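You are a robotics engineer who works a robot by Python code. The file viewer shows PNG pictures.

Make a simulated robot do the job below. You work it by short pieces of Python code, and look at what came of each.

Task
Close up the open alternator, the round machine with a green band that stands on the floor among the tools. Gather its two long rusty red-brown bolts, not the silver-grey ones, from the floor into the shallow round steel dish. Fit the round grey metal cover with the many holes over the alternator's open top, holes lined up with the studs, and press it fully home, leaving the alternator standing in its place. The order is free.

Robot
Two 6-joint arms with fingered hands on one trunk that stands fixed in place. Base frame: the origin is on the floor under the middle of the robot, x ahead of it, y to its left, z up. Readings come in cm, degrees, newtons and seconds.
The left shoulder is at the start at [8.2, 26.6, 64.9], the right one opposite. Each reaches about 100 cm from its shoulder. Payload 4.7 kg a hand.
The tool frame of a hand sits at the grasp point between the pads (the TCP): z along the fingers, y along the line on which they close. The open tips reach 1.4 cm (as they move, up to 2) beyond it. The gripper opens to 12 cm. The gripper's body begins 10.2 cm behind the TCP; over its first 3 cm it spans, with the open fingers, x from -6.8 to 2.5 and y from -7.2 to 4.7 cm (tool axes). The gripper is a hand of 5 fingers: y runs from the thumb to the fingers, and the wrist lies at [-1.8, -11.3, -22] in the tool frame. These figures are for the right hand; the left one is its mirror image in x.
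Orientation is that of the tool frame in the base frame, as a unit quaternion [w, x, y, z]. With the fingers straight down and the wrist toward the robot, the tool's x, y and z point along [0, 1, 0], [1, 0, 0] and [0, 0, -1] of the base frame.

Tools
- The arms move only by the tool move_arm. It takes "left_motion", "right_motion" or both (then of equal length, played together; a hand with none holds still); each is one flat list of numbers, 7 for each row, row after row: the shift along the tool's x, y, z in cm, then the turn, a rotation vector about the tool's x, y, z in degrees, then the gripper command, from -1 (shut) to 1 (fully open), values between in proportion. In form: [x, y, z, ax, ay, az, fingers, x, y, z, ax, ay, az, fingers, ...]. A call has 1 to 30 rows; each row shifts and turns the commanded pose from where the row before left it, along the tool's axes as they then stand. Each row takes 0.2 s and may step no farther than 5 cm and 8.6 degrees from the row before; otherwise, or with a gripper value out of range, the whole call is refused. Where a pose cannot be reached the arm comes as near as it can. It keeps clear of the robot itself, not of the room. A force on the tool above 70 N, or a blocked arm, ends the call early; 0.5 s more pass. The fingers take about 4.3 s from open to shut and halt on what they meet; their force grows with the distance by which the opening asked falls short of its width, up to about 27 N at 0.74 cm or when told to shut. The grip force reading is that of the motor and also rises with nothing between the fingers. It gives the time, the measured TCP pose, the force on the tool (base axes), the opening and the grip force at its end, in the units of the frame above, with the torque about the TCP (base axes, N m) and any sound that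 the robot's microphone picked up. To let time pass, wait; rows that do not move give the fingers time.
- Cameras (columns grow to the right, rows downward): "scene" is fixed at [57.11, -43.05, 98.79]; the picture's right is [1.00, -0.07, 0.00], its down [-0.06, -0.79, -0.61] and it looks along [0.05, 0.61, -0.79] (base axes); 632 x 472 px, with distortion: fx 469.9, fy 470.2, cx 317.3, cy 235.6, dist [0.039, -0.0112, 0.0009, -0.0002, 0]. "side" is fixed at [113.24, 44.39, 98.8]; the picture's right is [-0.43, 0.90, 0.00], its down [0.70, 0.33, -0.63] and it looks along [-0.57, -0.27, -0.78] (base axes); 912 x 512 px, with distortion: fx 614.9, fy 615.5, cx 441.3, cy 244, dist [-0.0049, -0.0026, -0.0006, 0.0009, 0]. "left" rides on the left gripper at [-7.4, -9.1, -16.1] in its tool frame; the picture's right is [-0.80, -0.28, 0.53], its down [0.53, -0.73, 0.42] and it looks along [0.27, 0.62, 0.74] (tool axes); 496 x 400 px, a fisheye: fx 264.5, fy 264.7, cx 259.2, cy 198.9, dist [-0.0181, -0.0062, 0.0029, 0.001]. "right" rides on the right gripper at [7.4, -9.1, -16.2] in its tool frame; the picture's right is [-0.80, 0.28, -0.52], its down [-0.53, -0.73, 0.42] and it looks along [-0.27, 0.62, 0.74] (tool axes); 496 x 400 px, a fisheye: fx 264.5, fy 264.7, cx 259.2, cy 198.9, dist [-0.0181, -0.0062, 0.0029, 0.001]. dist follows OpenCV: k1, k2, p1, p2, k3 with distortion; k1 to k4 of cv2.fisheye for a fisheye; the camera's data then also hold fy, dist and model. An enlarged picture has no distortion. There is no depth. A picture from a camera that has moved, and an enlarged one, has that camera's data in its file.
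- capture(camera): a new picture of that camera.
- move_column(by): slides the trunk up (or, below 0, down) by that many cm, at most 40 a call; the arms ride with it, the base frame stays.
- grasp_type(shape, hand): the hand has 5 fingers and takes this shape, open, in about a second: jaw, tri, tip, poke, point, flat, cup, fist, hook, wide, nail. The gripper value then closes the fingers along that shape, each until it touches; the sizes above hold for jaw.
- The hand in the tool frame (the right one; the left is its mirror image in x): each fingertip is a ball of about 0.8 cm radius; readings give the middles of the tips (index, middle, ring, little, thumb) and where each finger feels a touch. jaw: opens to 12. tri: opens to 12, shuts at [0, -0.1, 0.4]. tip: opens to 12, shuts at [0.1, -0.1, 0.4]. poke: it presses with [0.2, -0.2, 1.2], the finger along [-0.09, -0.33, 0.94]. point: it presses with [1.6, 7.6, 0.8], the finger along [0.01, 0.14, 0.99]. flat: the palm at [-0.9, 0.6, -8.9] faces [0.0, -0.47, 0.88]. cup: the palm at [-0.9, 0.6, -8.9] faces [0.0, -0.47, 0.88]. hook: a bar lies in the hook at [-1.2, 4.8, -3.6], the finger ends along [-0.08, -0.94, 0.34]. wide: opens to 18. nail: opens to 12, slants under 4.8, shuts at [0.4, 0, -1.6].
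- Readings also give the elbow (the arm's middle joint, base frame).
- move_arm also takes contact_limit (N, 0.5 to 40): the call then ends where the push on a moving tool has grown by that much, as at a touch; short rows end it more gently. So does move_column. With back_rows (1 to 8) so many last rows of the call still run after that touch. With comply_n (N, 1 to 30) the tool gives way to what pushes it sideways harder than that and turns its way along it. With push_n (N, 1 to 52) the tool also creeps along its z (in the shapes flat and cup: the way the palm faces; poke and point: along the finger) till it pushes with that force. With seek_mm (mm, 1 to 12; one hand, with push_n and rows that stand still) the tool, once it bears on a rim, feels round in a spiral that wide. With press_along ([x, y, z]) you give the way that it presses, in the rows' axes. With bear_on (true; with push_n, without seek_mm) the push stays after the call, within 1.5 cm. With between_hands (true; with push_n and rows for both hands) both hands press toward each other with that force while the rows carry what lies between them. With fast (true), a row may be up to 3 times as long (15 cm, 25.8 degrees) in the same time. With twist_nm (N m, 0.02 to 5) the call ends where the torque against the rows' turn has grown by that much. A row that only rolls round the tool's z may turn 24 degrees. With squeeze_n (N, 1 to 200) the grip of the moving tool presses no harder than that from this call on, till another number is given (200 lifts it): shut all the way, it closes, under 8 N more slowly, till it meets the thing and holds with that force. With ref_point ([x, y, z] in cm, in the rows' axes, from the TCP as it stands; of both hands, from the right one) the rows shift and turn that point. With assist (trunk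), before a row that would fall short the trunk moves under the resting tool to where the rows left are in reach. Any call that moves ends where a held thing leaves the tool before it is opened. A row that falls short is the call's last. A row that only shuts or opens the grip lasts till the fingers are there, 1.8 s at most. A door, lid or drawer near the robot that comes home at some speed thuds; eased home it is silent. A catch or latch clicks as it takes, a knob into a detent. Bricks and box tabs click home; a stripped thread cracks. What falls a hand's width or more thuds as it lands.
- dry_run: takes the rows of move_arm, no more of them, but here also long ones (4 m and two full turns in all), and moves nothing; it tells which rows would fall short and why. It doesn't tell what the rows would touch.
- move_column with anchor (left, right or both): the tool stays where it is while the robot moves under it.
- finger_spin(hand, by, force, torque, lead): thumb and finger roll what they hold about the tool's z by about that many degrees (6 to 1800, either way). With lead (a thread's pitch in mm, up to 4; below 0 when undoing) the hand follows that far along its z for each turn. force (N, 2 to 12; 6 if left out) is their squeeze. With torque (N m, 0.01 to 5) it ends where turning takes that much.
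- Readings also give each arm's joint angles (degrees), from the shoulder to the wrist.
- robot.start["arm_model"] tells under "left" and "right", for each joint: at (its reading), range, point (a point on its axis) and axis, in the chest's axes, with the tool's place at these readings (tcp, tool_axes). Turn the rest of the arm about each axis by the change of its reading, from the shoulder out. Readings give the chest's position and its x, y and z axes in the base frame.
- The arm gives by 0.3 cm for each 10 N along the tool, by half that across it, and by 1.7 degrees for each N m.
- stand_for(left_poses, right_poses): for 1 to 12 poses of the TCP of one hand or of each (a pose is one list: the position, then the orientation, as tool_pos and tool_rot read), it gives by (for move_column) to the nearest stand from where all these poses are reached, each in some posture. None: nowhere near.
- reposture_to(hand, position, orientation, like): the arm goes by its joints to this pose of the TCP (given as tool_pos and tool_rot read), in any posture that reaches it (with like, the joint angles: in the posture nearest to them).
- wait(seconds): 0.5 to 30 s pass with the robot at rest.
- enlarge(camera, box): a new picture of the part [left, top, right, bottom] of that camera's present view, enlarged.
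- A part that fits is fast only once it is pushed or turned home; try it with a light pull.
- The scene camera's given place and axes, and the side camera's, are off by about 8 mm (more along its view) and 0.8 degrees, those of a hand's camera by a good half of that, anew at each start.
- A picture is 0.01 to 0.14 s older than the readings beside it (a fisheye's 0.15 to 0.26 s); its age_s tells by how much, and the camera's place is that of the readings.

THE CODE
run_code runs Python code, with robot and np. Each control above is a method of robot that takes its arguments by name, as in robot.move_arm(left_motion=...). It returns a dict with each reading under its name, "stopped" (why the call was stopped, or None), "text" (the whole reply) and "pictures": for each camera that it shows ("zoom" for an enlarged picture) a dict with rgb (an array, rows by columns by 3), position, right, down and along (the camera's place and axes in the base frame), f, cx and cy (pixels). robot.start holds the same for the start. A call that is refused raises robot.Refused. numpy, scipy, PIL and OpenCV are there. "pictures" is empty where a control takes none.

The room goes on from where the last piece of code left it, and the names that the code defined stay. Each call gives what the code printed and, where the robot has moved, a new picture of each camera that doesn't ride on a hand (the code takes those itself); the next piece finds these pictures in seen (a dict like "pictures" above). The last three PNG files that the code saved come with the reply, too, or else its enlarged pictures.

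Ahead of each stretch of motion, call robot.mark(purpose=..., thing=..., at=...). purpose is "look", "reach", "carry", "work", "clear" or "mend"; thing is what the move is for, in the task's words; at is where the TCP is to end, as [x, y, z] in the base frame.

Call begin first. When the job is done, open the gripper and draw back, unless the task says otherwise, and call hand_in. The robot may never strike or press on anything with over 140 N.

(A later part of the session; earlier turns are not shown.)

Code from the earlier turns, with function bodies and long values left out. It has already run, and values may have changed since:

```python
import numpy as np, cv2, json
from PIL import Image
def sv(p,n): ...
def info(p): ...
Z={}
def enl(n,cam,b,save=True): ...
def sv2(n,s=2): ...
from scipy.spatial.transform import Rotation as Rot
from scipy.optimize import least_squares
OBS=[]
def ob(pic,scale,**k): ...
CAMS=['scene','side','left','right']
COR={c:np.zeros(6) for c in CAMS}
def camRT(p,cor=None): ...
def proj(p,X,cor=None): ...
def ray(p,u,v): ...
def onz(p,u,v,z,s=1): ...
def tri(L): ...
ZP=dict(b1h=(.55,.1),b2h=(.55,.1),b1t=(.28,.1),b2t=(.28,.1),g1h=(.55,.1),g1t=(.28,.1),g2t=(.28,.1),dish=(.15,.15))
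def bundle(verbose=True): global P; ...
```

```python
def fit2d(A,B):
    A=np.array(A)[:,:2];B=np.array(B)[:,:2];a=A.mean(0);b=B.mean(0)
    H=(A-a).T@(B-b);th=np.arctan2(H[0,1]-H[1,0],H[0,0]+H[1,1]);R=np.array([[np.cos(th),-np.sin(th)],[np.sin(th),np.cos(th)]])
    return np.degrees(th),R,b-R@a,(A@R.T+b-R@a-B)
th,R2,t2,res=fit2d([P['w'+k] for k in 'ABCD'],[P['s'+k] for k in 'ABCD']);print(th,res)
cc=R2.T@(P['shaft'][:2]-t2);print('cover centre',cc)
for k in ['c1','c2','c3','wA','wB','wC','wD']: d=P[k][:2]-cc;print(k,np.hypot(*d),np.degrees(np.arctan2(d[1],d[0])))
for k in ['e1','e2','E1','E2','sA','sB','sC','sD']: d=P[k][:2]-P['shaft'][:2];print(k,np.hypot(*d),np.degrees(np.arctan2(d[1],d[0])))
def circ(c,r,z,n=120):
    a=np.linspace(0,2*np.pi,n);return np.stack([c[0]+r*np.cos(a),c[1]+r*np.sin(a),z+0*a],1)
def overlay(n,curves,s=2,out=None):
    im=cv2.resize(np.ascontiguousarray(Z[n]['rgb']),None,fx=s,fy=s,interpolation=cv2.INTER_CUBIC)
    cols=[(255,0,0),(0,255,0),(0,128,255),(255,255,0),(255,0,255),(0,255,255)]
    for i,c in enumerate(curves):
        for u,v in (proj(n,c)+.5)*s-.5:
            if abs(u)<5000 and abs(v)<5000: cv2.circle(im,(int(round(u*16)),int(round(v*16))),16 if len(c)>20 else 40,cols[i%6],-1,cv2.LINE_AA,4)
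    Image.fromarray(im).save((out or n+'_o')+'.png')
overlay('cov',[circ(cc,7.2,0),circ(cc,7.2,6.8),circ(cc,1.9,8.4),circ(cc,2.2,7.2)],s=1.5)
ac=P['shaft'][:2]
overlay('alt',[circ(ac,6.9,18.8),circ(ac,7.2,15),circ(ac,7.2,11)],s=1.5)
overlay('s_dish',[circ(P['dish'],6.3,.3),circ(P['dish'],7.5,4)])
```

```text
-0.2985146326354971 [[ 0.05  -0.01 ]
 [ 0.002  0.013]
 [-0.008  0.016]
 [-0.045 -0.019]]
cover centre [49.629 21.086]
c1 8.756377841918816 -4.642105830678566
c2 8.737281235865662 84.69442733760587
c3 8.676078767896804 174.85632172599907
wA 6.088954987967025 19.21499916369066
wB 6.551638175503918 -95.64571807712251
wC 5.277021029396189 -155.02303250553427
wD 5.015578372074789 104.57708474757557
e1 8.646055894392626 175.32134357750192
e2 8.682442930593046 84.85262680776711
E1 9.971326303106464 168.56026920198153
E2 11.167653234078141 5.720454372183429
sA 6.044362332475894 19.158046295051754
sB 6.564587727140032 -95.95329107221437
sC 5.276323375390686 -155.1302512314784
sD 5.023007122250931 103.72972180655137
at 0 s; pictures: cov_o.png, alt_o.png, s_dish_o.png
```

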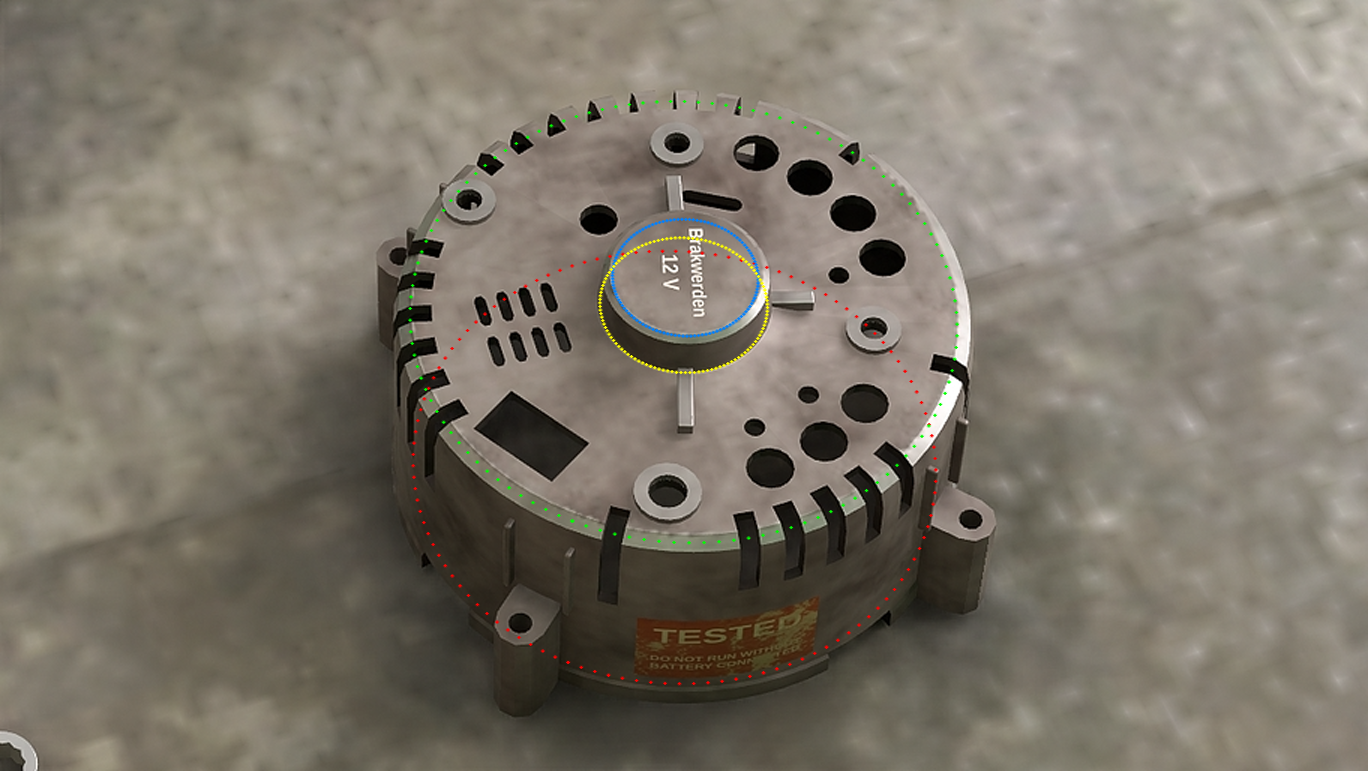

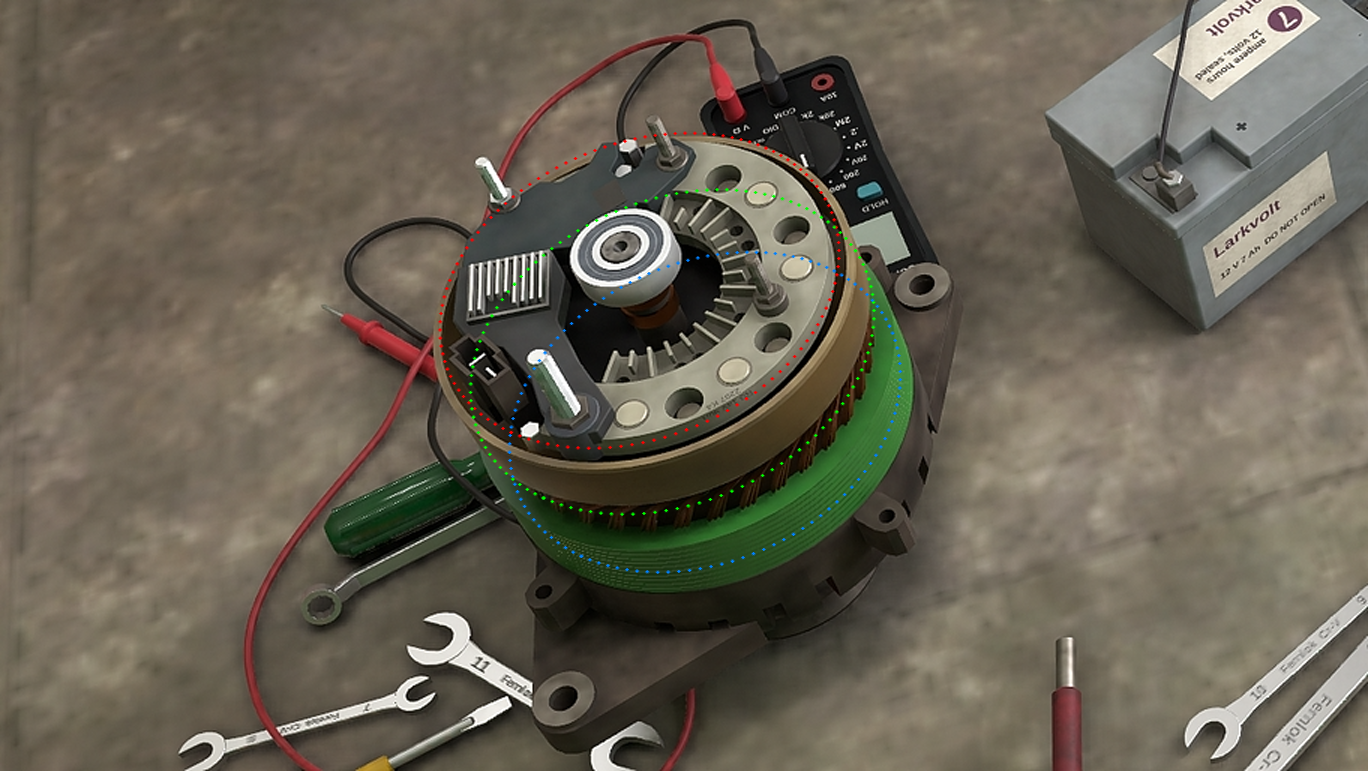

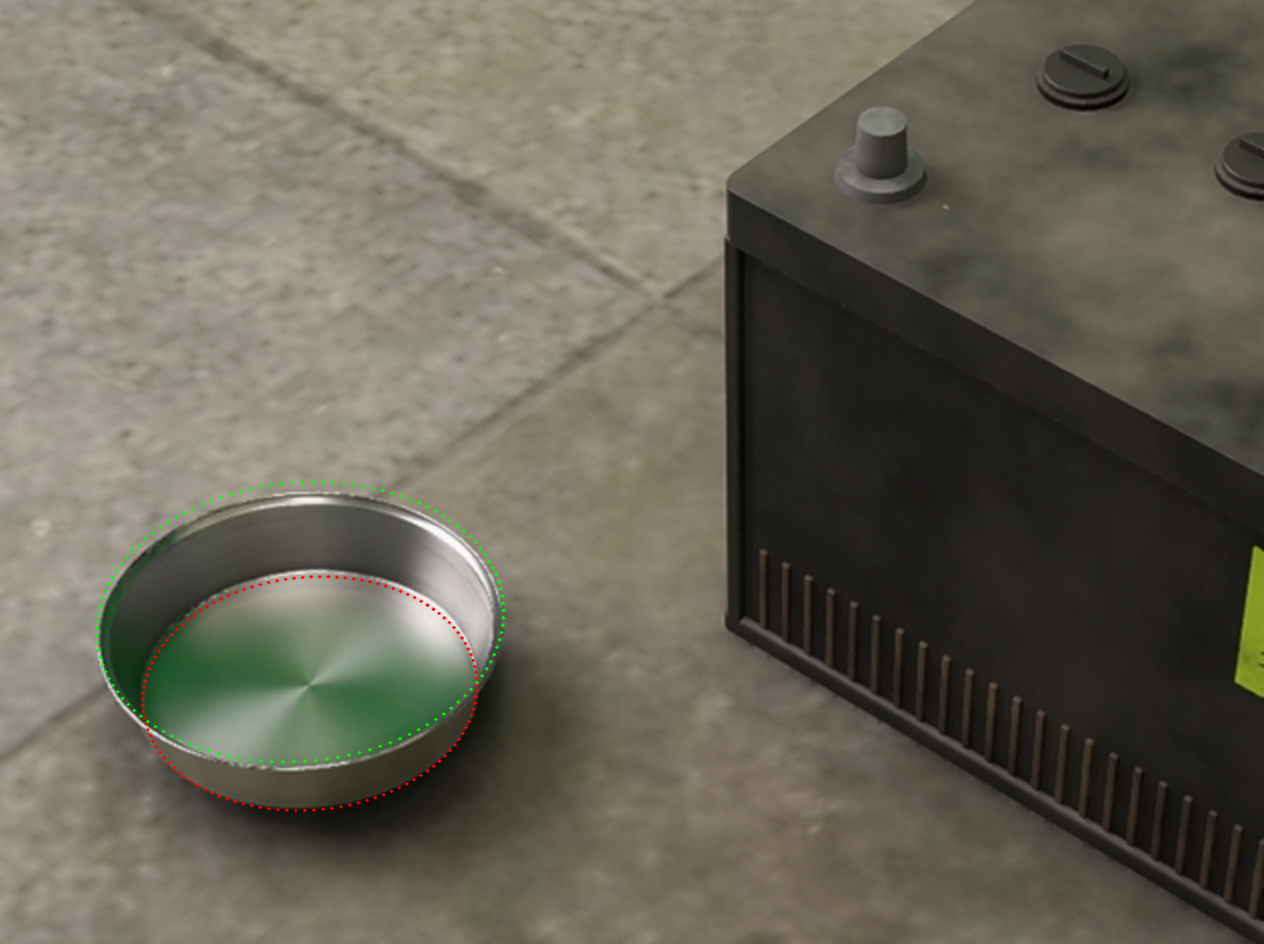

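```python
def Rdown(yaw):
    a=np.radians(yaw); return np.array([[-np.sin(a),np.cos(a),0],[np.cos(a),np.sin(a),0],[0,0,-1]]).T
def q_of(R):
    x,y,z,w=Rot.from_matrix(R).as_quat(); return [float(w),float(x),float(y),float(z)]
def R_of(q): return Rot.from_quat([q[1],q[2],q[3],q[0]]).as_matrix()
AM=robot.start['arm_model']
CH0=np.array(robot.start['chest position']);CA0=np.array(robot.start['chest axes']).T
def fk(h,q,dz=0):
    m=AM[h];R=np.eye(3);t=np.zeros(3);pts=[]
    for i in range(7):
        p=np.array(m['point'][i]);a=np.array(m['axis'][i]);pts.append(R@p+t)
        if np.linalg.norm(a)<.5: continue
        Ri=Rot.from_rotvec(a/np.linalg.norm(a)*np.radians(q[i]-m['at'][i])).as_matrix()
        t=t+R@(p-Ri@p);R=R@Ri
    o=CH0+[0,0,dz]
    return o+CA0@(R@np.array(m['tcp'])+t),CA0@R@np.array(m['tool_axes']).T,o+np.array(pts)@CA0.T
def ik(h,p,R,dz=0,q0=None):
    m=AM[h];J=[0,1,3,4,5,6];q=np.array(m['at'] if q0 is None else q0,float);rg=np.array(m['range'])[J]
    def f(x):
        q[J]=x;a,b,_=fk(h,q,dz);return np.r_[a-p,20*Rot.from_matrix(b@R.T).as_rotvec()]
    s=least_squares(f,np.clip(q[J],rg[:,0]+.01,rg[:,1]-.01),bounds=(rg[:,0],rg[:,1]));e=np.linalg.norm(f(s.x))
    return q.copy(),e,fk(h,q,dz)[2]
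for h,yaws in [('right',[-30,-15,10,40]),('left',[-70,-50,-30,10])]:
  for yaw in yaws:
    for dz in [0,-10]:
        out=[]
        for p in [[*cc,5],[*cc,30],[*ac,31],[*ac,18]]:
            q,e,pts=ik(h,np.array(p),Rdown(yaw),dz);out.append((round(e,1),q[[1,3,5]].round().tolist()))
        print(h,yaw,dz,out)
for nm,p,yaw in [('b1',[78.5,25.7,-.8],24.6),('b2',[77.5,22,-.8],66.8),('dish',[46.3,61.1,0],45),('dish',[46.3,61.1,10],66)]:
    for dz in [0,-6,-9,-12]:
        q,e,pts=ik('left',np.array(p),Rdown(yaw),dz);print(nm,dz,round(e,2),q.round(),pts[3].round())
print(robot.stand_for(left_poses=[[78.5,25.7,-.8]+q_of(Rdown(24.6)),[77.5,22,-.8]+q_of(Rdown(66.8)),[46.3,61.1,0]+q_of(Rdown(45))])['text'])
enl('hR','side',[80,0,260,190]);enl('hL','scene',[240,0,360,75]);sv2('hL')
for n,uv,z in [('s_dish',(730,625),0),('s_dish',(1264,940),0)]: print(onz(n,*uv,z,2))
print(onz('s_grey',130,131,0))
```

```text
right -30 0 [(np.float64(16.2), [-23.0, 2.0, -58.0]), (np.float64(18.0), [-23.0, 2.0, -96.0]), (np.float64(0.0), [-3.0, 84.0, -98.0]), (np.float64(0.0), [-5.0, 73.0, -81.0])]
right -30 -10 [(np.float64(17.7), [-23.0, 2.0, -76.0]), (np.float64(16.8), [-23.0, 2.0, -106.0]), (np.float64(0.0), [-0.0, 87.0, -110.0]), (np.float64(0.0), [-4.0, 82.0, -95.0])]
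right -15 0 [(np.float64(15.7), [-23.0, 2.0, -51.0]), (np.float64(18.1), [-23.0, 66.0, -115.0]), (np.float64(0.0), [-1.0, 87.0, -95.0]), (np.float64(0.0), [-3.0, 76.0, -77.0])]
right -15 -10 [(np.float64(17.6), [-23.0, 2.0, -70.0]), (np.float64(17.4), [-23.0, 39.0, -115.0]), (np.float64(0.0), [2.0, 91.0, -107.0]), (np.float64(0.0), [-1.0, 85.0, -91.0])]
right 10 0 [(np.float64(13.9), [-23.0, 55.0, -60.0]), (np.float64(16.3), [-23.0, 82.0, -108.0]), (np.float64(0.0), [5.0, 88.0, -91.0]), (np.float64(0.0), [2.0, 77.0, -74.0])]
right 10 -10 [(np.float64(15.8), [-23.0, 69.0, -82.0]), (np.float64(15.2), [-23.0, 86.0, -115.0]), (np.float64(0.0), [8.0, 91.0, -102.0]), (np.float64(0.0), [4.0, 86.0, -88.0])]
right 40 0 [(np.float64(10.2), [-23.0, 58.0, -62.0]), (np.float64(13.0), [-23.0, 86.0, -104.0]), (np.float64(0.0), [11.0, 80.0, -90.0]), (np.float64(0.0), [8.0, 69.0, -75.0])]
right 40 -10 [(np.float64(12.2), [-23.0, 72.0, -81.0]), (np.float64(11.9), [-23.0, 91.0, -115.0]), (np.float64(0.0), [15.0, 84.0, -99.0]), (np.float64(0.0), [11.0, 78.0, -86.0])]
left -70 0 [(np.float64(0.0), [9.0, 97.0, -87.0]), (np.float64(0.0), [21.0, 124.0, -110.0]), (np.float64(0.0), [-11.0, 34.0, -72.0]), (np.float64(1.2), [-12.0, 10.0, -49.0])]
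left -70 -10 [(np.float64(0.0), [13.0, 111.0, -98.0]), (np.float64(0.0), [28.0, 128.0, -113.0]), (np.float64(0.0), [-9.0, 42.0, -82.0]), (np.float64(0.0), [-11.0, 30.0, -68.0])]
left -50 0 [(np.float64(0.0), [7.0, 103.0, -79.0]), (np.float64(0.0), [18.0, 131.0, -109.0]), (np.float64(0.0), [-15.0, 49.0, -73.0]), (np.float64(0.0), [-15.0, 27.0, -52.0])]
left -50 -10 [(np.float64(0.0), [9.0, 117.0, -92.0]), (np.float64(0.2), [26.0, 135.0, -115.0]), (np.float64(0.0), [-13.0, 54.0, -83.0]), (np.float64(0.0), [-15.0, 46.0, -69.0])]
left -30 0 [(np.float64(0.0), [2.0, 107.0, -73.0]), (np.float64(0.0), [11.0, 136.0, -113.0]), (np.float64(0.0), [-18.0, 54.0, -74.0]), (np.float64(0.0), [-19.0, 37.0, -54.0])]
left -30 -10 [(np.float64(0.0), [4.0, 121.0, -89.0]), (np.float64(1.8), [26.0, 141.0, -115.0]), (np.float64(0.0), [-17.0, 59.0, -84.0]), (np.float64(0.0), [-19.0, 52.0, -70.0])]
left 10 0 [(np.float64(0.0), [-12.0, 110.0, -66.0]), (np.float64(0.0), [-11.0, 139.0, -115.0]), (np.float64(0.6), [-23.0, 44.0, -79.0]), (np.float64(0.1), [-23.0, 14.0, -56.0])]
left 10 -10 [(np.float64(0.0), [-13.0, 124.0, -84.0]), (np.float64(7.0), [18.0, 144.0, -115.0]), (np.float64(0.0), [-22.0, 51.0, -90.0]), (np.float64(0.7), [-23.0, 40.0, -75.0])]
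b1 0 0.0 [ 39.   3.   0.  37. -20. -45.  46.] [37. 26. 33.]
b1 -6 0.0 [ 36.   4.   0.  54. -16. -58.  39.] [35. 27. 26.]
b1 -9 0.0 [ 35.   4.   0.  60. -15. -63.  37.] [35. 27. 22.]
b1 -12 0.0 [ 35.   4.   0.  65. -14. -68.  36.] [35. 27. 19.]
b2 0 1.66 [ 54.  -3.   0.  10. -37. -58. 102.] [43. 19. 41.]
b2 -6 0.0 [ 50.  -3.   0.  28. -34. -73.  92.] [42. 20. 33.]
b2 -9 0.0 [ 47.  -3.   0.  39. -34. -80.  87.] [40. 20. 28.]
b2 -12 0.0 [ 46.  -3.   0.  47. -34. -85.  83.] [40. 20. 24.]
dish 0 0.0 [ -7.  34.   0.  88.   6. -56.  53.] [ 5. 51. 29.]
dish -6 0.0 [ -8.  39.   0.  98.  10. -65.  55.] [ 4. 54. 25.]
dish -9 0.0 [ -8.  42.   0. 102.  12. -68.  56.] [ 4. 55. 24.]
dish -12 0.0 [ -8.  45.   0. 106.  14. -72.  58.] [ 4. 57. 22.]
dish 0 0.0 [ -4.  38.   0. 103.   3. -85.  72.] [ 7. 53. 31.]
dish -6 0.0 [ -3.  44.   0. 110.   9. -93.  75.] [ 8. 57. 28.]
dish -9 0.0 [ -3.  48.   0. 113.  13. -96.  76.] [ 8. 58. 27.]
dish -12 0.0 [ -2.  51.   0. 116.  16. -99.  78.] [ 9. 60. 26.]
by: None
[62.371 64.202  0.   ]
[80.747 46.885  0.   ]
[99.008 29.417  0.   ]
at 0 s; pictures: scene, side, hR.png, hL.png
```

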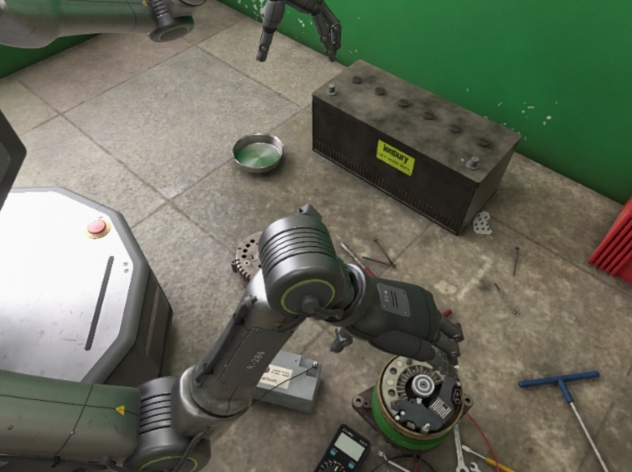

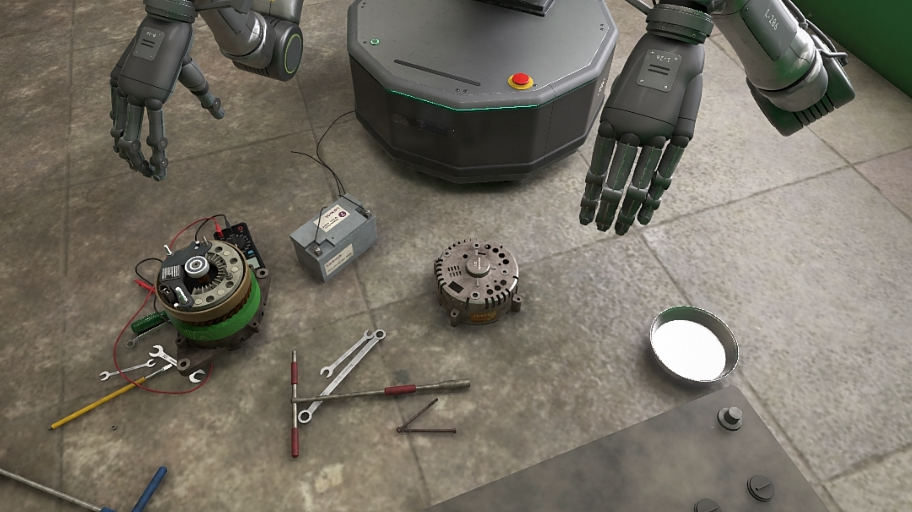

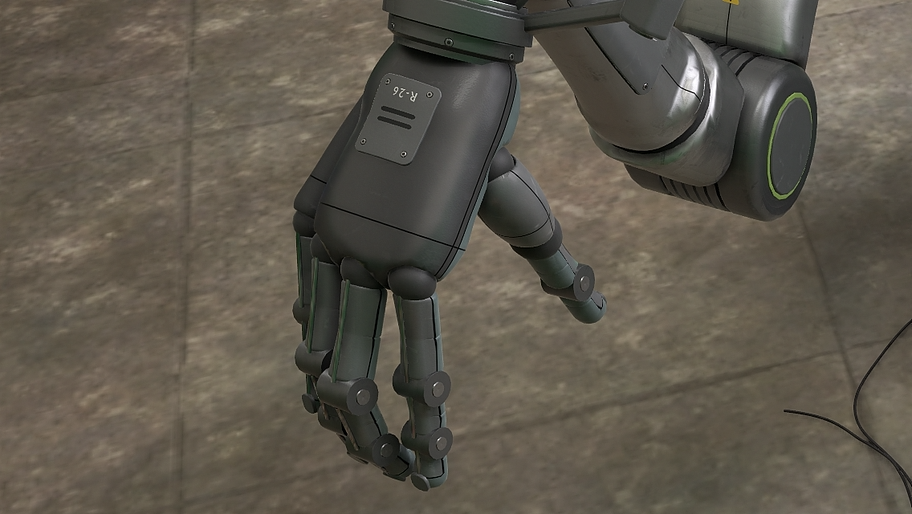

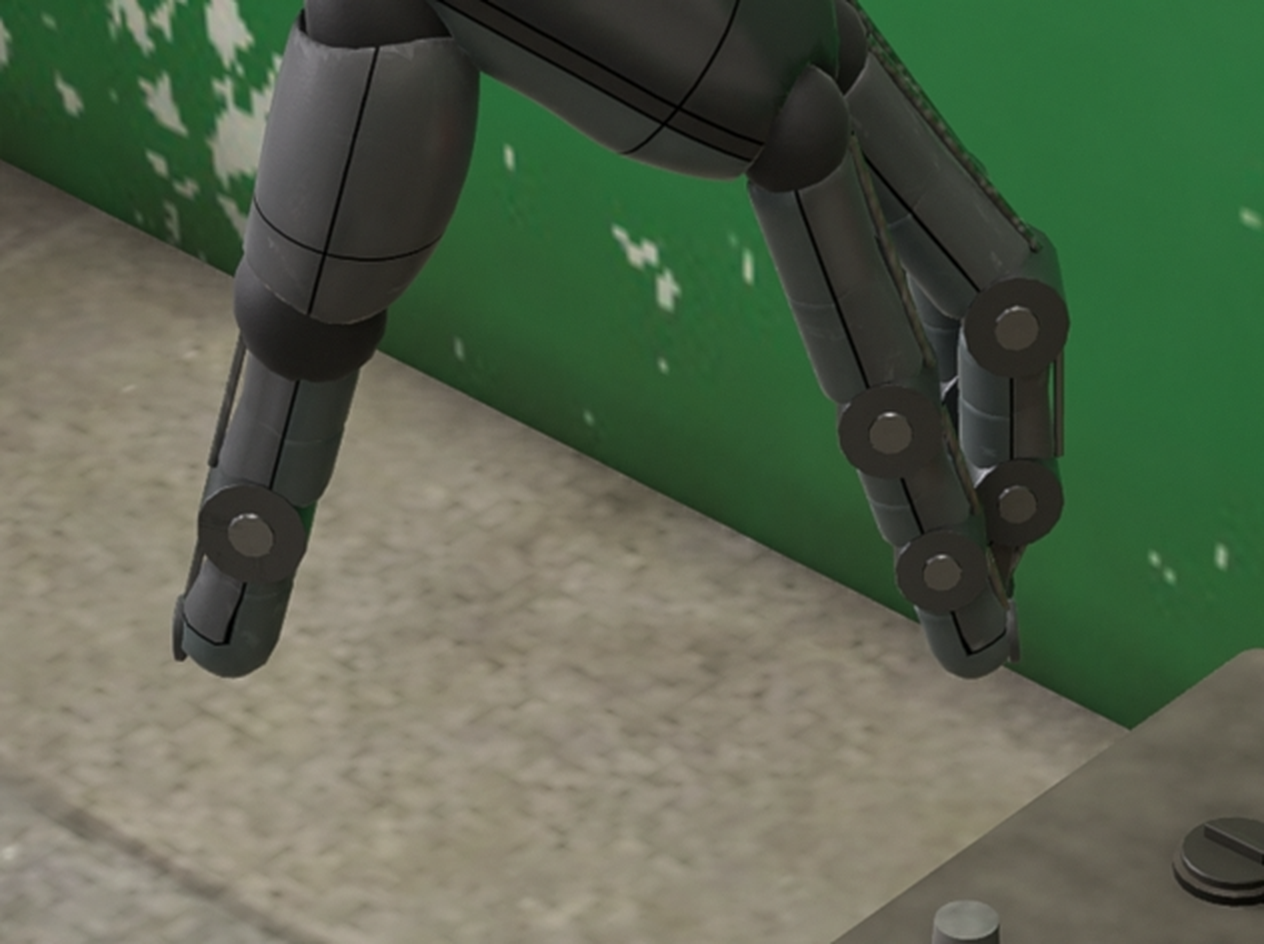

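```python
for nm,p,yaw in [('b1',[78.5,25.7,-.8],24.6),('b1',[78.5,25.7,1],24.6),('b1',[78.5,25.7,10],24.6),('b2',[77.5,22,-.8],66.8),('b2',[77.5,22,1],66.8),('dish',[46.3,61.1,0],45),('dish',[46.3,61.1,1],25),('dish',[46.3,61.1,1],66),('dish',[46.3,61.1,10],66),('cov',[*cc,5],-50),('alt',[*ac,17],-50),('alt',[*ac,31],-50)]:
    print(nm,p,yaw,robot.stand_for(left_poses=[[float(x) for x in p]+q_of(Rdown(yaw))])['text'])
print(robot.start['text'])
import inspect
for n in ['move_arm','dry_run','move_column','grasp_type','mark','wait']:
    try: print(n,inspect.signature(getattr(robot,n)))
    except Exception as e: print(n,e)
```

```text
b1 [78.5, 25.7, -0.8] 24.6 by: -10.0
b1 [78.5, 25.7, 1] 24.6 by: -10.0
b1 [78.5, 25.7, 10] 24.6 by: -10.0
b2 [77.5, 22, -0.8] 66.8 by: None
b2 [77.5, 22, 1] 66.8 by: None
dish [46.3, 61.1, 0] 45 by: 0.0
dish [46.3, 61.1, 1] 25 by: 0.0
dish [46.3, 61.1, 1] 66 by: 0.0
dish [46.3, 61.1, 10] 66 by: 0.0
cov [np.float64(49.629250468753156), np.float64(21.08646528825851), 5] -50 by: 10.0
alt [np.float64(77.121242277108), np.float64(-16.143028542340275), 17] -50 by: None
alt [np.float64(77.121242277108), np.float64(-16.143028542340275), 31] -50 by: -10.0
t: 0.0
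left_tool_pos: [58.46, 40.15, 47.15]
left_tool_rot: [0.0, 0.706, 0.708, -0.001]
left_contact_force: [0.5, 0.7, 0.3]
left_ft_torque: [-0.01, -0.03, 0.0]
left_grip_width: 11.98
left_grip_force: 0.1
left_shape: jaw
left_fingertips: [[-0.69, 6.78, 0.42], [1.28, 6.74, 0.53], [3.34, 6.87, 0.01], [5.1, 6.73, -2.14], [-0.03, -6.94, 0.35]]
left_joint angles: [33.9, 53.6, 0.0, 124.6, 53.3, -107.4, 36.7]
left_elbow: [29.8, 58.69, 47.07]
right_tool_pos: [68.65, -16.93, 39.91]
right_tool_rot: [0.0, 0.707, 0.707, -0.001]
right_contact_force: [1.0, -0.6, 1.0]
right_ft_torque: [0.02, 0.0, -0.03]
right_grip_width: 11.97
right_grip_force: 0.0
right_shape: jaw
right_fingertips: [[0.74, 6.78, 0.46], [-1.21, 6.78, 0.44], [-3.29, 6.94, -0.05], [-5.12, 6.76, -2.22], [0.01, -6.88, 0.24]]
right_joint angles: [43.3, 3.5, 0.0, 109.8, 0.0, -114.5, 11.7]
right_elbow: [39.55, -25.16, 35.5]
trunk travel left (down, up): [-12.2, 81.8]
chest position: [0.35, 0.15, 64.51]
chest axes: [[1.0, 0.0004, -0.0042], [-0.0004, 1.0, -0.0014], [0.0042, 0.0014, 1.0]]
move_arm (**given)
dry_run (**given)
move_column (**given)
grasp_type (**given)
mark (**given)
wait (**given)
at 0 s; pictures: scene, side
```

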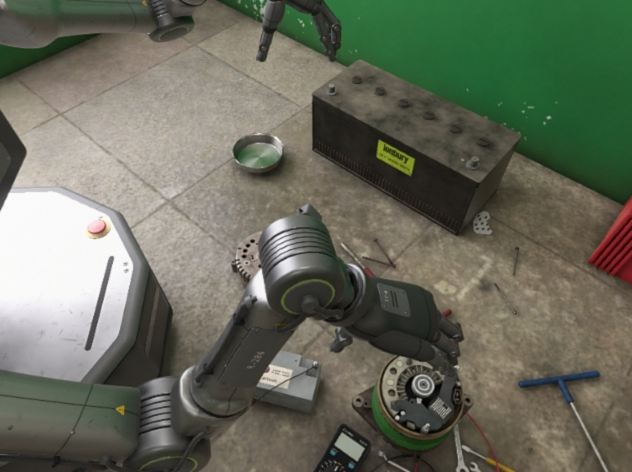

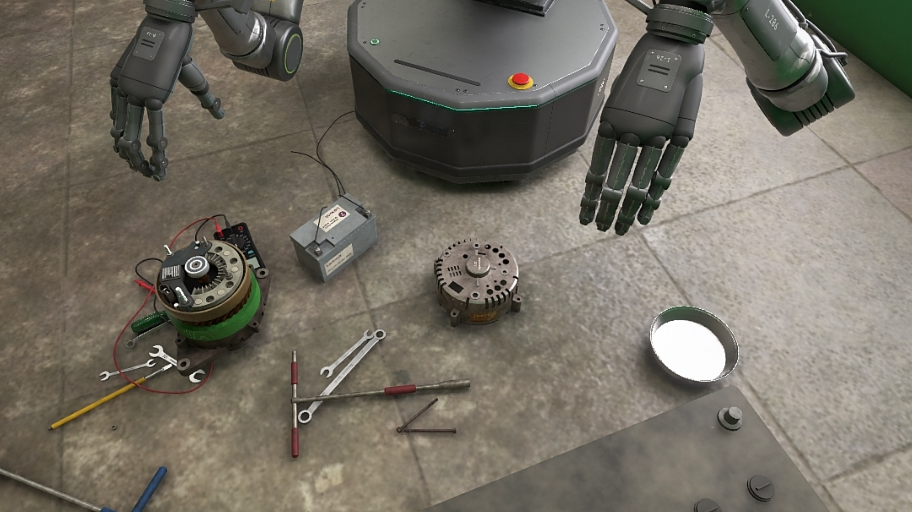

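```python
ST=dict(robot.start)
def cur(h): return np.array(ST[h+'_tool_pos'],float),R_of(ST[h+'_tool_rot'])
def rows_from(p0,R0,poses):
    out=[]
    for p,R,g in poses:
        out+=list(R0.T@(np.asarray(p,float)-p0))+list(np.degrees(Rot.from_matrix(R0.T@R).as_rotvec()))+[g]
        p0,R0=np.asarray(p,float),R
    return [float(x) for x in out]
def dry(h,poses):
    return robot.dry_run(**{h+'_motion':rows_from(*cur(h),poses)})['text']
for yaw in [-50,-70,-30,-90]:
    print('cov',yaw,dry('left',[([*cc,z],Rdown(yaw),1) for z in (25,15,10,7,5,3)]))
    print(ik('left',np.array([*cc,4]),Rdown(yaw),0)[2][3])
for yaw in [-50,-35]:
    print('alt',yaw,dry('left',[([70,20,32],Rdown(yaw),1),([77,0,31],Rdown(yaw),1)]+[([*ac,z],Rdown(yaw),1) for z in (31,25,20,17)]))
print('b1',dry('left',[([78.5,25.7,z],Rdown(24.6),1) for z in (25,10,5,-.8)]))
print('b2',dry('left',[([77.5,22,z],Rdown(66.8),1) for z in (25,10,5,-.8)]))
```

```text
cov -50 left hand would fall short: row 3, 4, 5, 6 (row 3: the arm would meet the robot's body; short by 5.2 cm and 0.0 degrees; the last pose is in reach with the trunk moved by 10.0 cm; with assist the robot looks for a place from which the rows are in reach)
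left fingertips at the last pose, as now bent (base frame): [[53.3, 15.4, 2.7], [54.9, 16.7, 2.6], [56.5, 17.9, 3.1], [57.7, 19.2, 5.3], [45.1, 26.4, 2.8]]
[11.176 31.47  22.183]
cov -70 left hand would fall short: row 6 (row 6: the arm would meet the robot's body; short by 2.1 cm and 0.0 degrees; the last pose is in reach with the trunk moved by -5.0 cm; with assist the robot looks for a place from which the rows are in reach)
left fingertips at the last pose, as now bent (base frame): [[51.2, 14.4, 2.7], [53.0, 15.1, 2.6], [55.0, 15.7, 3.1], [56.6, 16.5, 5.3], [47.2, 27.6, 2.8]]
[14.829 33.324 22.923]
cov -30 left hand would fall short: row 2, 3, 4, 5, 6 (row 2: the arm would meet the robot's body; short by 9.5 cm and 0.0 degrees; the last pose is in reach with the trunk moved by 15.0 cm; with assist the robot looks for a place from which the rows are in reach)
left fingertips at the last pose, as now bent (base frame): [[55.0, 17.1, 2.7], [56.0, 18.8, 2.6], [57.1, 20.5, 3.1], [57.9, 22.1, 5.3], [43.5, 24.5, 2.8]]
[ 8.217 28.007 21.766]
cov -90 every row is in reach
left fingertips at the last pose, as now bent (base frame): [[48.8, 14.3, 2.6], [50.8, 14.3, 2.6], [52.8, 14.2, 3.1], [54.6, 14.4, 5.3], [49.5, 28.0, 2.8]]
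[18.748 33.616 23.848]
alt -50 left hand would fall short: row 4, 5, 6 (row 4: the arm would meet the robot's body; short by 1.1 cm and 0.0 degrees; another posture of the arm reaches the last pose; with assist the robot looks for a place from which the rows are in reach)
left fingertips at the last pose, as now bent (base frame): [[80.7, -21.9, 16.7], [82.3, -20.6, 16.6], [83.9, -19.4, 17.1], [85.1, -18.1, 19.3], [72.5, -10.9, 16.8]]
alt -35 left hand would fall short: row 3, 4, 5, 6 (row 3: the arm would meet the robot's body; short by 4.9 cm and 0.0 degrees; no clear posture reaches the last pose from here; with assist the robot looks for a place from which the rows are in reach)
left fingertips at the last pose, as now bent (base frame): [[82.1, -20.7, 16.7], [83.2, -19.1, 16.6], [84.4, -17.5, 17.1], [85.3, -15.9, 19.3], [71.3, -12.3, 16.8]]
b1 every row is in reach
left fingertips at the last pose, as now bent (base frame): [[84.9, 27.8, -1.1], [84.0, 29.6, -1.2], [83.3, 31.5, -0.7], [82.4, 33.0, 1.5], [72.1, 22.8, -1.0]]
b2 left hand would fall short: row 1, 4 (row 1: joint 5 at its end (1 is at the shoulder); short by 29.9 cm and 58.0 degrees; the last pose is in reach with the trunk moved by -5.0 cm; with assist the robot looks for a place from which the rows are in reach)
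left fingertips at the last pose, as now bent (base frame): [[80.7, 27.9, -1.1], [78.9, 28.7, -1.2], [77.1, 29.6, -0.7], [75.4, 30.1, 1.5], [74.7, 15.6, -1.0]]
at 0 s; pictures: scene, side
```

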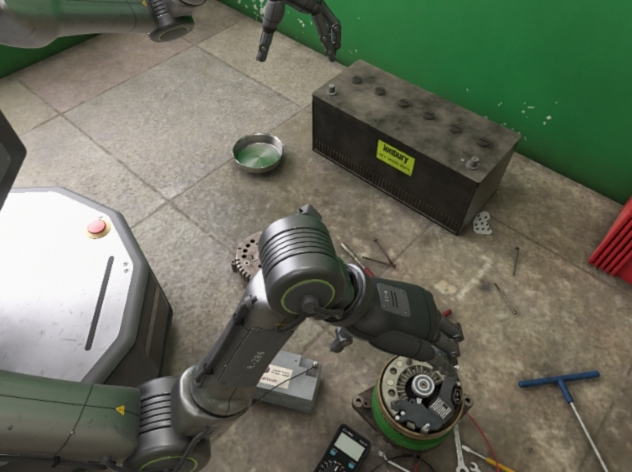

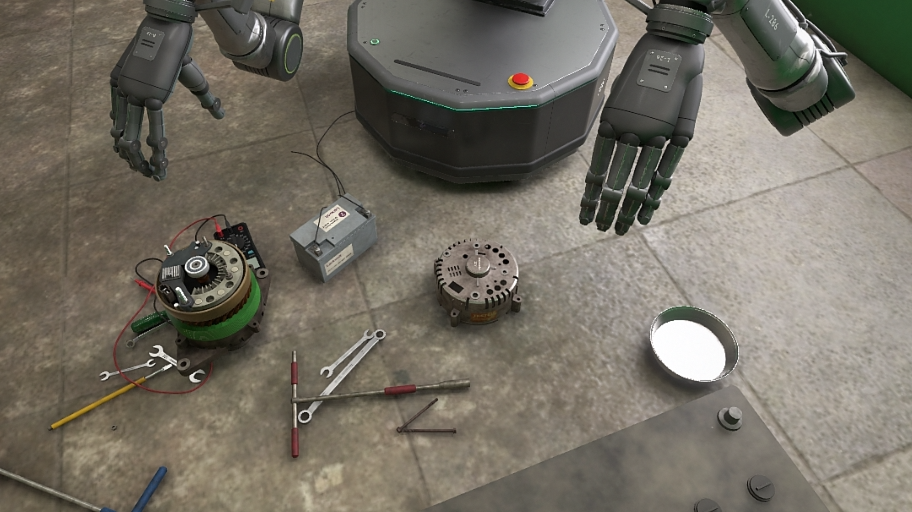

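```python
def pose(p,yaw): return [float(x) for x in p]+q_of(Rdown(yaw))
for yaw in [-55,-60,-64,-68,-72]:
    print(yaw,[robot.stand_for(left_poses=[pose([78.5,25.7,-.8],24.6),pose([*cc,z],yaw)])['text'] for z in (3.5,5,12,20)],[robot.stand_for(left_poses=[pose([*ac,z],yaw)])['text'] for z in (17,25,30)], ik('left',np.array([*ac,17]),Rdown(yaw),-10)[0].round())
def dry2(L,Rr):
    return robot.dry_run(left_motion=rows_from(*cur('left'),L),right_motion=rows_from(*cur('right'),Rr))['text']
for yaw in [-50,-60,-68]:
    L=[([70,20,32],Rdown(yaw),1),([77,0,31],Rdown(yaw),1)]+[([*ac,z],Rdown(yaw),1) for z in (41,35,30,27)]
    print(yaw,dry2(L,[([68,-43,38],Rdown(45),1)]*6))
print(ik('right',np.array([68,-43,28]),Rdown(45),-10))
```

```text
-55 ['by: None', 'by: None', 'by: -10.0', 'by: -10.0'] ['by: None', 'by: None', 'by: -10.0'] [ 63. -14.   0.  42.  19. -68. -29.]
-60 ['by: None', 'by: None', 'by: -10.0', 'by: -10.0'] ['by: None', 'by: None', 'by: None'] [ 65. -13.   0.  38.  24. -67. -35.]
-64 ['by: None', 'by: -10.0', 'by: -10.0', 'by: -10.0'] ['by: None', 'by: None', 'by: None'] [ 67. -12.   0.  35.  27. -67. -40.]
-68 ['by: -10.0', 'by: -10.0', 'by: -10.0', 'by: -10.0'] ['by: None', 'by: None', 'by: None'] [ 69. -12.   0.  30.  31. -67. -45.]
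-72 ['by: -10.0', 'by: -10.0', 'by: -10.0', 'by: -10.0'] ['by: None', 'by: None', 'by: None'] [ 72. -11.   0.  24.  35. -65. -51.]
-50 every row is in reach
left fingertips at the last pose, as now bent (base frame): [[80.7, -21.9, 26.7], [82.2, -20.6, 26.6], [83.8, -19.4, 27.1], [85.1, -18.1, 29.3], [72.5, -10.9, 26.8]]
right fingertips at the last pose, as now bent (base frame): [[72.3, -37.8, 37.6], [73.8, -39.2, 37.5], [75.2, -40.5, 38.0], [76.4, -41.9, 40.2], [63.2, -47.9, 37.7]]
-60 every row is in reach
left fingertips at the last pose, as now bent (base frame): [[79.7, -22.5, 26.7], [81.4, -21.5, 26.6], [83.2, -20.6, 27.1], [84.6, -19.5, 29.3], [73.4, -10.2, 26.8]]
right fingertips at the last pose, as now bent (base frame): [[72.3, -37.8, 37.6], [73.8, -39.2, 37.5], [75.2, -40.5, 38.0], [76.4, -41.9, 40.2], [63.2, -47.9, 37.7]]
-68 every row is in reach
left fingertips at the last pose, as now bent (base frame): [[78.8, -22.8, 26.7], [80.6, -22.1, 26.6], [82.5, -21.4, 27.1], [84.1, -20.5, 29.3], [74.3, -9.8, 26.8]]
right fingertips at the last pose, as now bent (base frame): [[72.3, -37.8, 37.6], [73.8, -39.2, 37.5], [75.2, -40.5, 38.0], [76.4, -41.9, 40.2], [63.2, -47.9, 37.7]]
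(array([ 35.689,  46.791,   0.   ,  88.182,  69.555, -90.86 , -28.589]), np.float64(4.1402859944448044e-14), array([[  7.088, -19.067,  54.539],
       [  8.394, -26.492,  54.942],
       [ 14.893, -35.213,  48.172],
       [ 32.689, -54.981,  34.175],
       [ 42.887, -55.631,  38.046],
       [ 61.24 , -52.277,  50.032],
       [ 63.577, -49.942,  45.635]]))
at 0 s; pictures: scene, side
```

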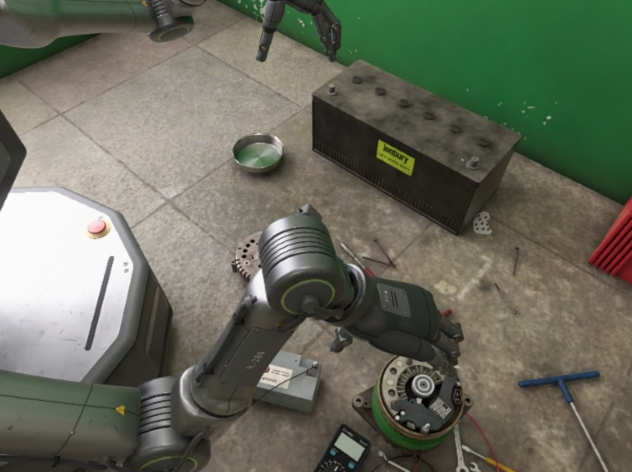

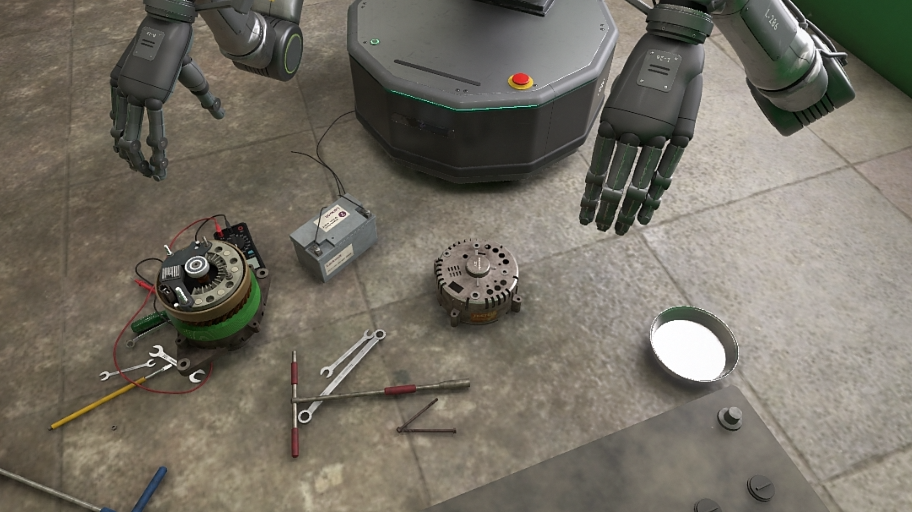

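```python
from scipy.interpolate import PchipInterpolator
def upd(r,show=True,h='left'):
    ST.update({k:v for k,v in r.items() if k!='pictures'})
    if show: print('\n'.join(l for l in r['text'].split('\n') if not l.startswith(('right' if h=='left' else 'left' if h=='right' else '@','chest axes','trunk'))))
    return r
def path(h,wps,g,step=3.5,astep=6.5,n=None,start=None):
    """smooth path through waypoints [(p,R)], eased at both ends"""
    p0,R0=start or cur(h);ps=[p0]+[np.array(w[0],float) for w in wps];Rs=[R0]+[w[1] for w in wps]
    rv=np.array([np.degrees(Rot.from_matrix(R@R0.T).as_rotvec()) for R in Rs]);ps=np.array(ps)
    d=np.maximum(np.linalg.norm(np.diff(ps,axis=0),axis=1)/step,np.linalg.norm(np.diff(rv,axis=0),axis=1)/astep)+1e-6
    s=np.r_[0,np.cumsum(d)];F=PchipInterpolator(s,np.c_[ps,rv])
    if n is None: n=int(np.ceil(s[-1]))+3
    w=np.minimum(1,np.minimum(np.arange(1,n+1)/3,np.arange(n,0,-1)/4));u=np.cumsum(w)/w.sum()*s[-1]
    X=F(np.minimum(u,s[-1]))
    return [(x[:3],Rot.from_rotvec(np.radians(x[3:])).as_matrix()@R0,g(i,n) if callable(g) else g) for i,x in enumerate(X)]
def go(h,poses,show=True,**k):
    return upd(robot.move_arm(**{h+'_motion':rows_from(*cur(h),poses)},**k),show,h)
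def tips(h='left'):
    p,R=cur(h);return p+np.array(ST[h+'_fingertips'])@R.T
def yaw_of(R): return np.degrees(np.arctan2(R[1,1],R[0,1]))
B1=P['b1h']+.44*(P['b1t']-P['b1h']);B2=P['b2h']+.44*(P['b2t']-P['b2h']);print(B1,B2)
robot.mark(purpose='reach',thing='first rusty red-brown bolt',at=[float(B1[0]),float(B1[1]),0.0])
upd(robot.move_column(by=-10),h='both')
upd(robot.grasp_type(shape='nail',hand='left'))
```

```text
[78.549 25.589  0.41 ] [77.439 22.023  0.399]
t: 1.9
left_tool_pos: [58.34, 40.12, 37.16]
left_tool_rot: [0.0, 0.706, 0.708, -0.001]
left_contact_force: [-0.2, -0.1, -0.4]
left_ft_torque: [0.03, -0.01, 0.01]
left_grip_width: 11.98
left_grip_force: 0.0
left_shape: jaw
left_fingertips: [[-0.69, 6.78, 0.42], [1.28, 6.74, 0.53], [3.34, 6.87, 0.01], [5.1, 6.73, -2.14], [-0.03, -6.94, 0.35]]
left_joint angles: [34.0, 53.6, 0.0, 124.6, 53.3, -107.5, 36.8]
left_elbow: [30.02, 58.79, 36.83]
right_tool_pos: [68.75, -17.05, 30.0]
right_tool_rot: [0.0, 0.707, 0.707, -0.002]
right_contact_force: [0.7, 0.9, -0.4]
right_ft_torque: [0.02, 0.0, 0.0]
right_grip_width: 11.97
right_grip_force: 0.0
right_shape: jaw
right_fingertips: [[0.74, 6.78, 0.46], [-1.21, 6.78, 0.44], [-3.29, 6.94, -0.05], [-5.12, 6.76, -2.22], [0.01, -6.88, 0.24]]
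right_joint angles: [43.5, 3.5, 0.0, 109.7, -0.1, -114.6, 11.7]
right_elbow: [39.24, -25.06, 25.72]
chest position: [0.09, -0.01, 54.51]
t: 2.8
left_tool_pos: [58.37, 40.17, 37.13]
left_tool_rot: [0.0, 0.706, 0.708, -0.001]
left_contact_force: [0.2, 0.0, 0.5]
left_ft_torque: [0.03, 0.03, 0.01]
left_grip_width: 11.4
left_grip_force: 0.0
left_shape: nail
left_fingertips: [[-0.01, 6.77, 0.22], [0.97, -0.34, -5.42], [3.09, -0.82, -6.2], [4.33, -1.11, -6.74], [0.02, -6.92, 0.19]]
left_joint angles: [33.9, 53.6, 0.0, 124.5, 53.3, -107.5, 36.7]
left_elbow: [30.02, 58.79, 36.83]
chest position: [0.09, -0.01, 54.51]
at 3 s; pictures: scene, side
```

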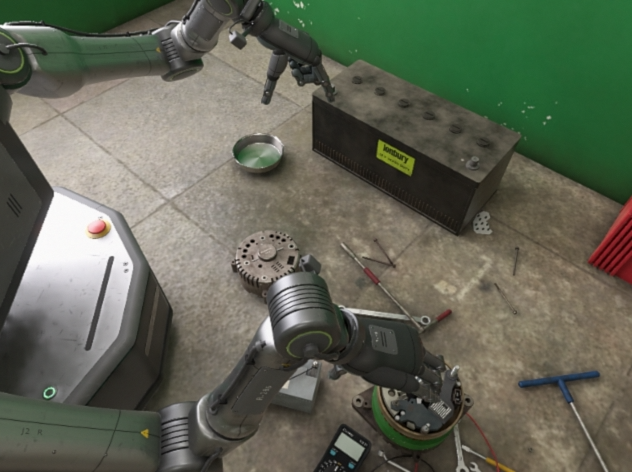

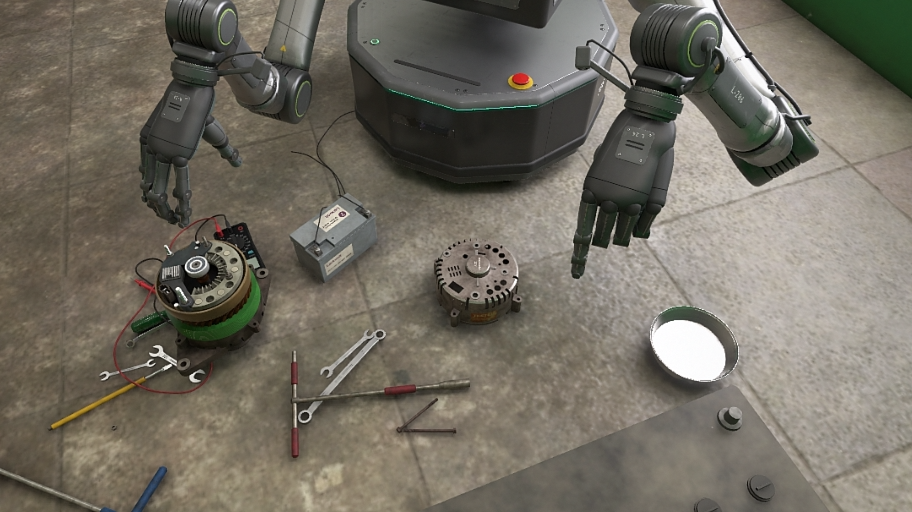

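```python
enl('r_alt2','right',[130,130,310,300],False);enl('s_cov2','scene',[222,222,312,300],False)
def byaw(a,b):
    d=P[a]-P[b];y=np.degrees(np.arctan2(d[1],d[0]))+90
    return (y+90)%180-90
y1=byaw('b1h','b1t');y2=byaw('b2h','b2t');print(y1,y2)
R1=Rdown(y1);T1=np.r_[B1[:2],3.0]+R1@[.4,0,0]
L=path('left',[(T1+[-1.5,1,9],R1),(T1,R1)],-.72,n=20)
Rr=path('right',[([68,-43,29],Rdown(45))],1,n=20)
t=dry2(L,Rr);print(t)
if t.startswith('every'):
    upd(robot.move_arm(left_motion=rows_from(*cur('left'),L),right_motion=rows_from(*cur('right'),Rr)),h='both');print(tips())
    def cap(n,c):
        Z[n]=robot.capture(camera=c)['pictures'][c];Z[n]['cam']=c;sv2(n)
    cap('l1','left');cap('r1','right');enl('s_b1','scene',[335,200,425,285]);sv2('s_b1')
```

```text
24.69054678767094 66.73060180979274
every row is in reach
left fingertips at the last pose, as now bent (base frame): [[84.5, 28.6, 2.8], [77.6, 26.6, 8.5], [76.4, 28.2, 9.3], [75.5, 29.4, 9.9], [72.1, 23.0, 2.9]]
right fingertips at the last pose, as now bent (base frame): [[72.3, -37.7, 28.5], [73.7, -39.1, 28.4], [75.2, -40.4, 28.9], [76.3, -41.8, 31.1], [63.1, -47.8, 28.6]]
t: 8.1
left_tool_pos: [78.32, 25.8, 3.22]
left_tool_rot: [-0.001, 0.541, 0.841, 0.001]
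left_contact_force: [-0.4, -0.1, 0.0]
left_ft_torque: [0.02, -0.03, 0.01]
left_grip_width: 1.6
left_grip_force: 0.1
left_shape: nail
left_fingertips: [[-0.47, 1.7, -1.48], [1.02, -0.45, -5.6], [2.91, -0.92, -6.54], [4.29, -1.03, -7.4], [-0.28, -1.63, -1.61]]
left_joint angles: [35.3, 4.8, 0.0, 69.0, -13.3, -71.5, 34.4]
left_elbow: [35.08, 27.38, 21.44]
right_tool_pos: [67.92, -42.79, 28.96]
right_tool_rot: [-0.002, 0.385, 0.923, 0.003]
right_contact_force: [-1.1, 0.1, 0.7]
right_ft_torque: [0.01, 0.06, 0.01]
right_grip_width: 11.95
right_grip_force: 0.1
right_shape: jaw
right_fingertips: [[0.74, 6.78, 0.46], [-1.21, 6.78, 0.44], [-3.29, 6.94, -0.05], [-5.12, 6.76, -2.22], [0.01, -6.88, 0.24]]
right_joint angles: [36.3, 47.5, 0.0, 89.1, 70.4, -91.4, -27.0]
right_elbow: [32.85, -55.41, 34.69]
left joints allow a turn about the tool's z of: [100.0, -60.0]
right joints allow a turn about the tool's z of: [80.0, -40.0]
chest position: [0.25, -0.11, 54.54]
[[80.063 26.073  4.7  ]
 [77.491 26.526  8.823]
 [76.28  28.049  9.767]
 [75.608 29.256 10.631]
 [76.954 24.865  4.828]]
at 8 s; pictures: scene, side, l1.png, r1.png, s_b1.png
```

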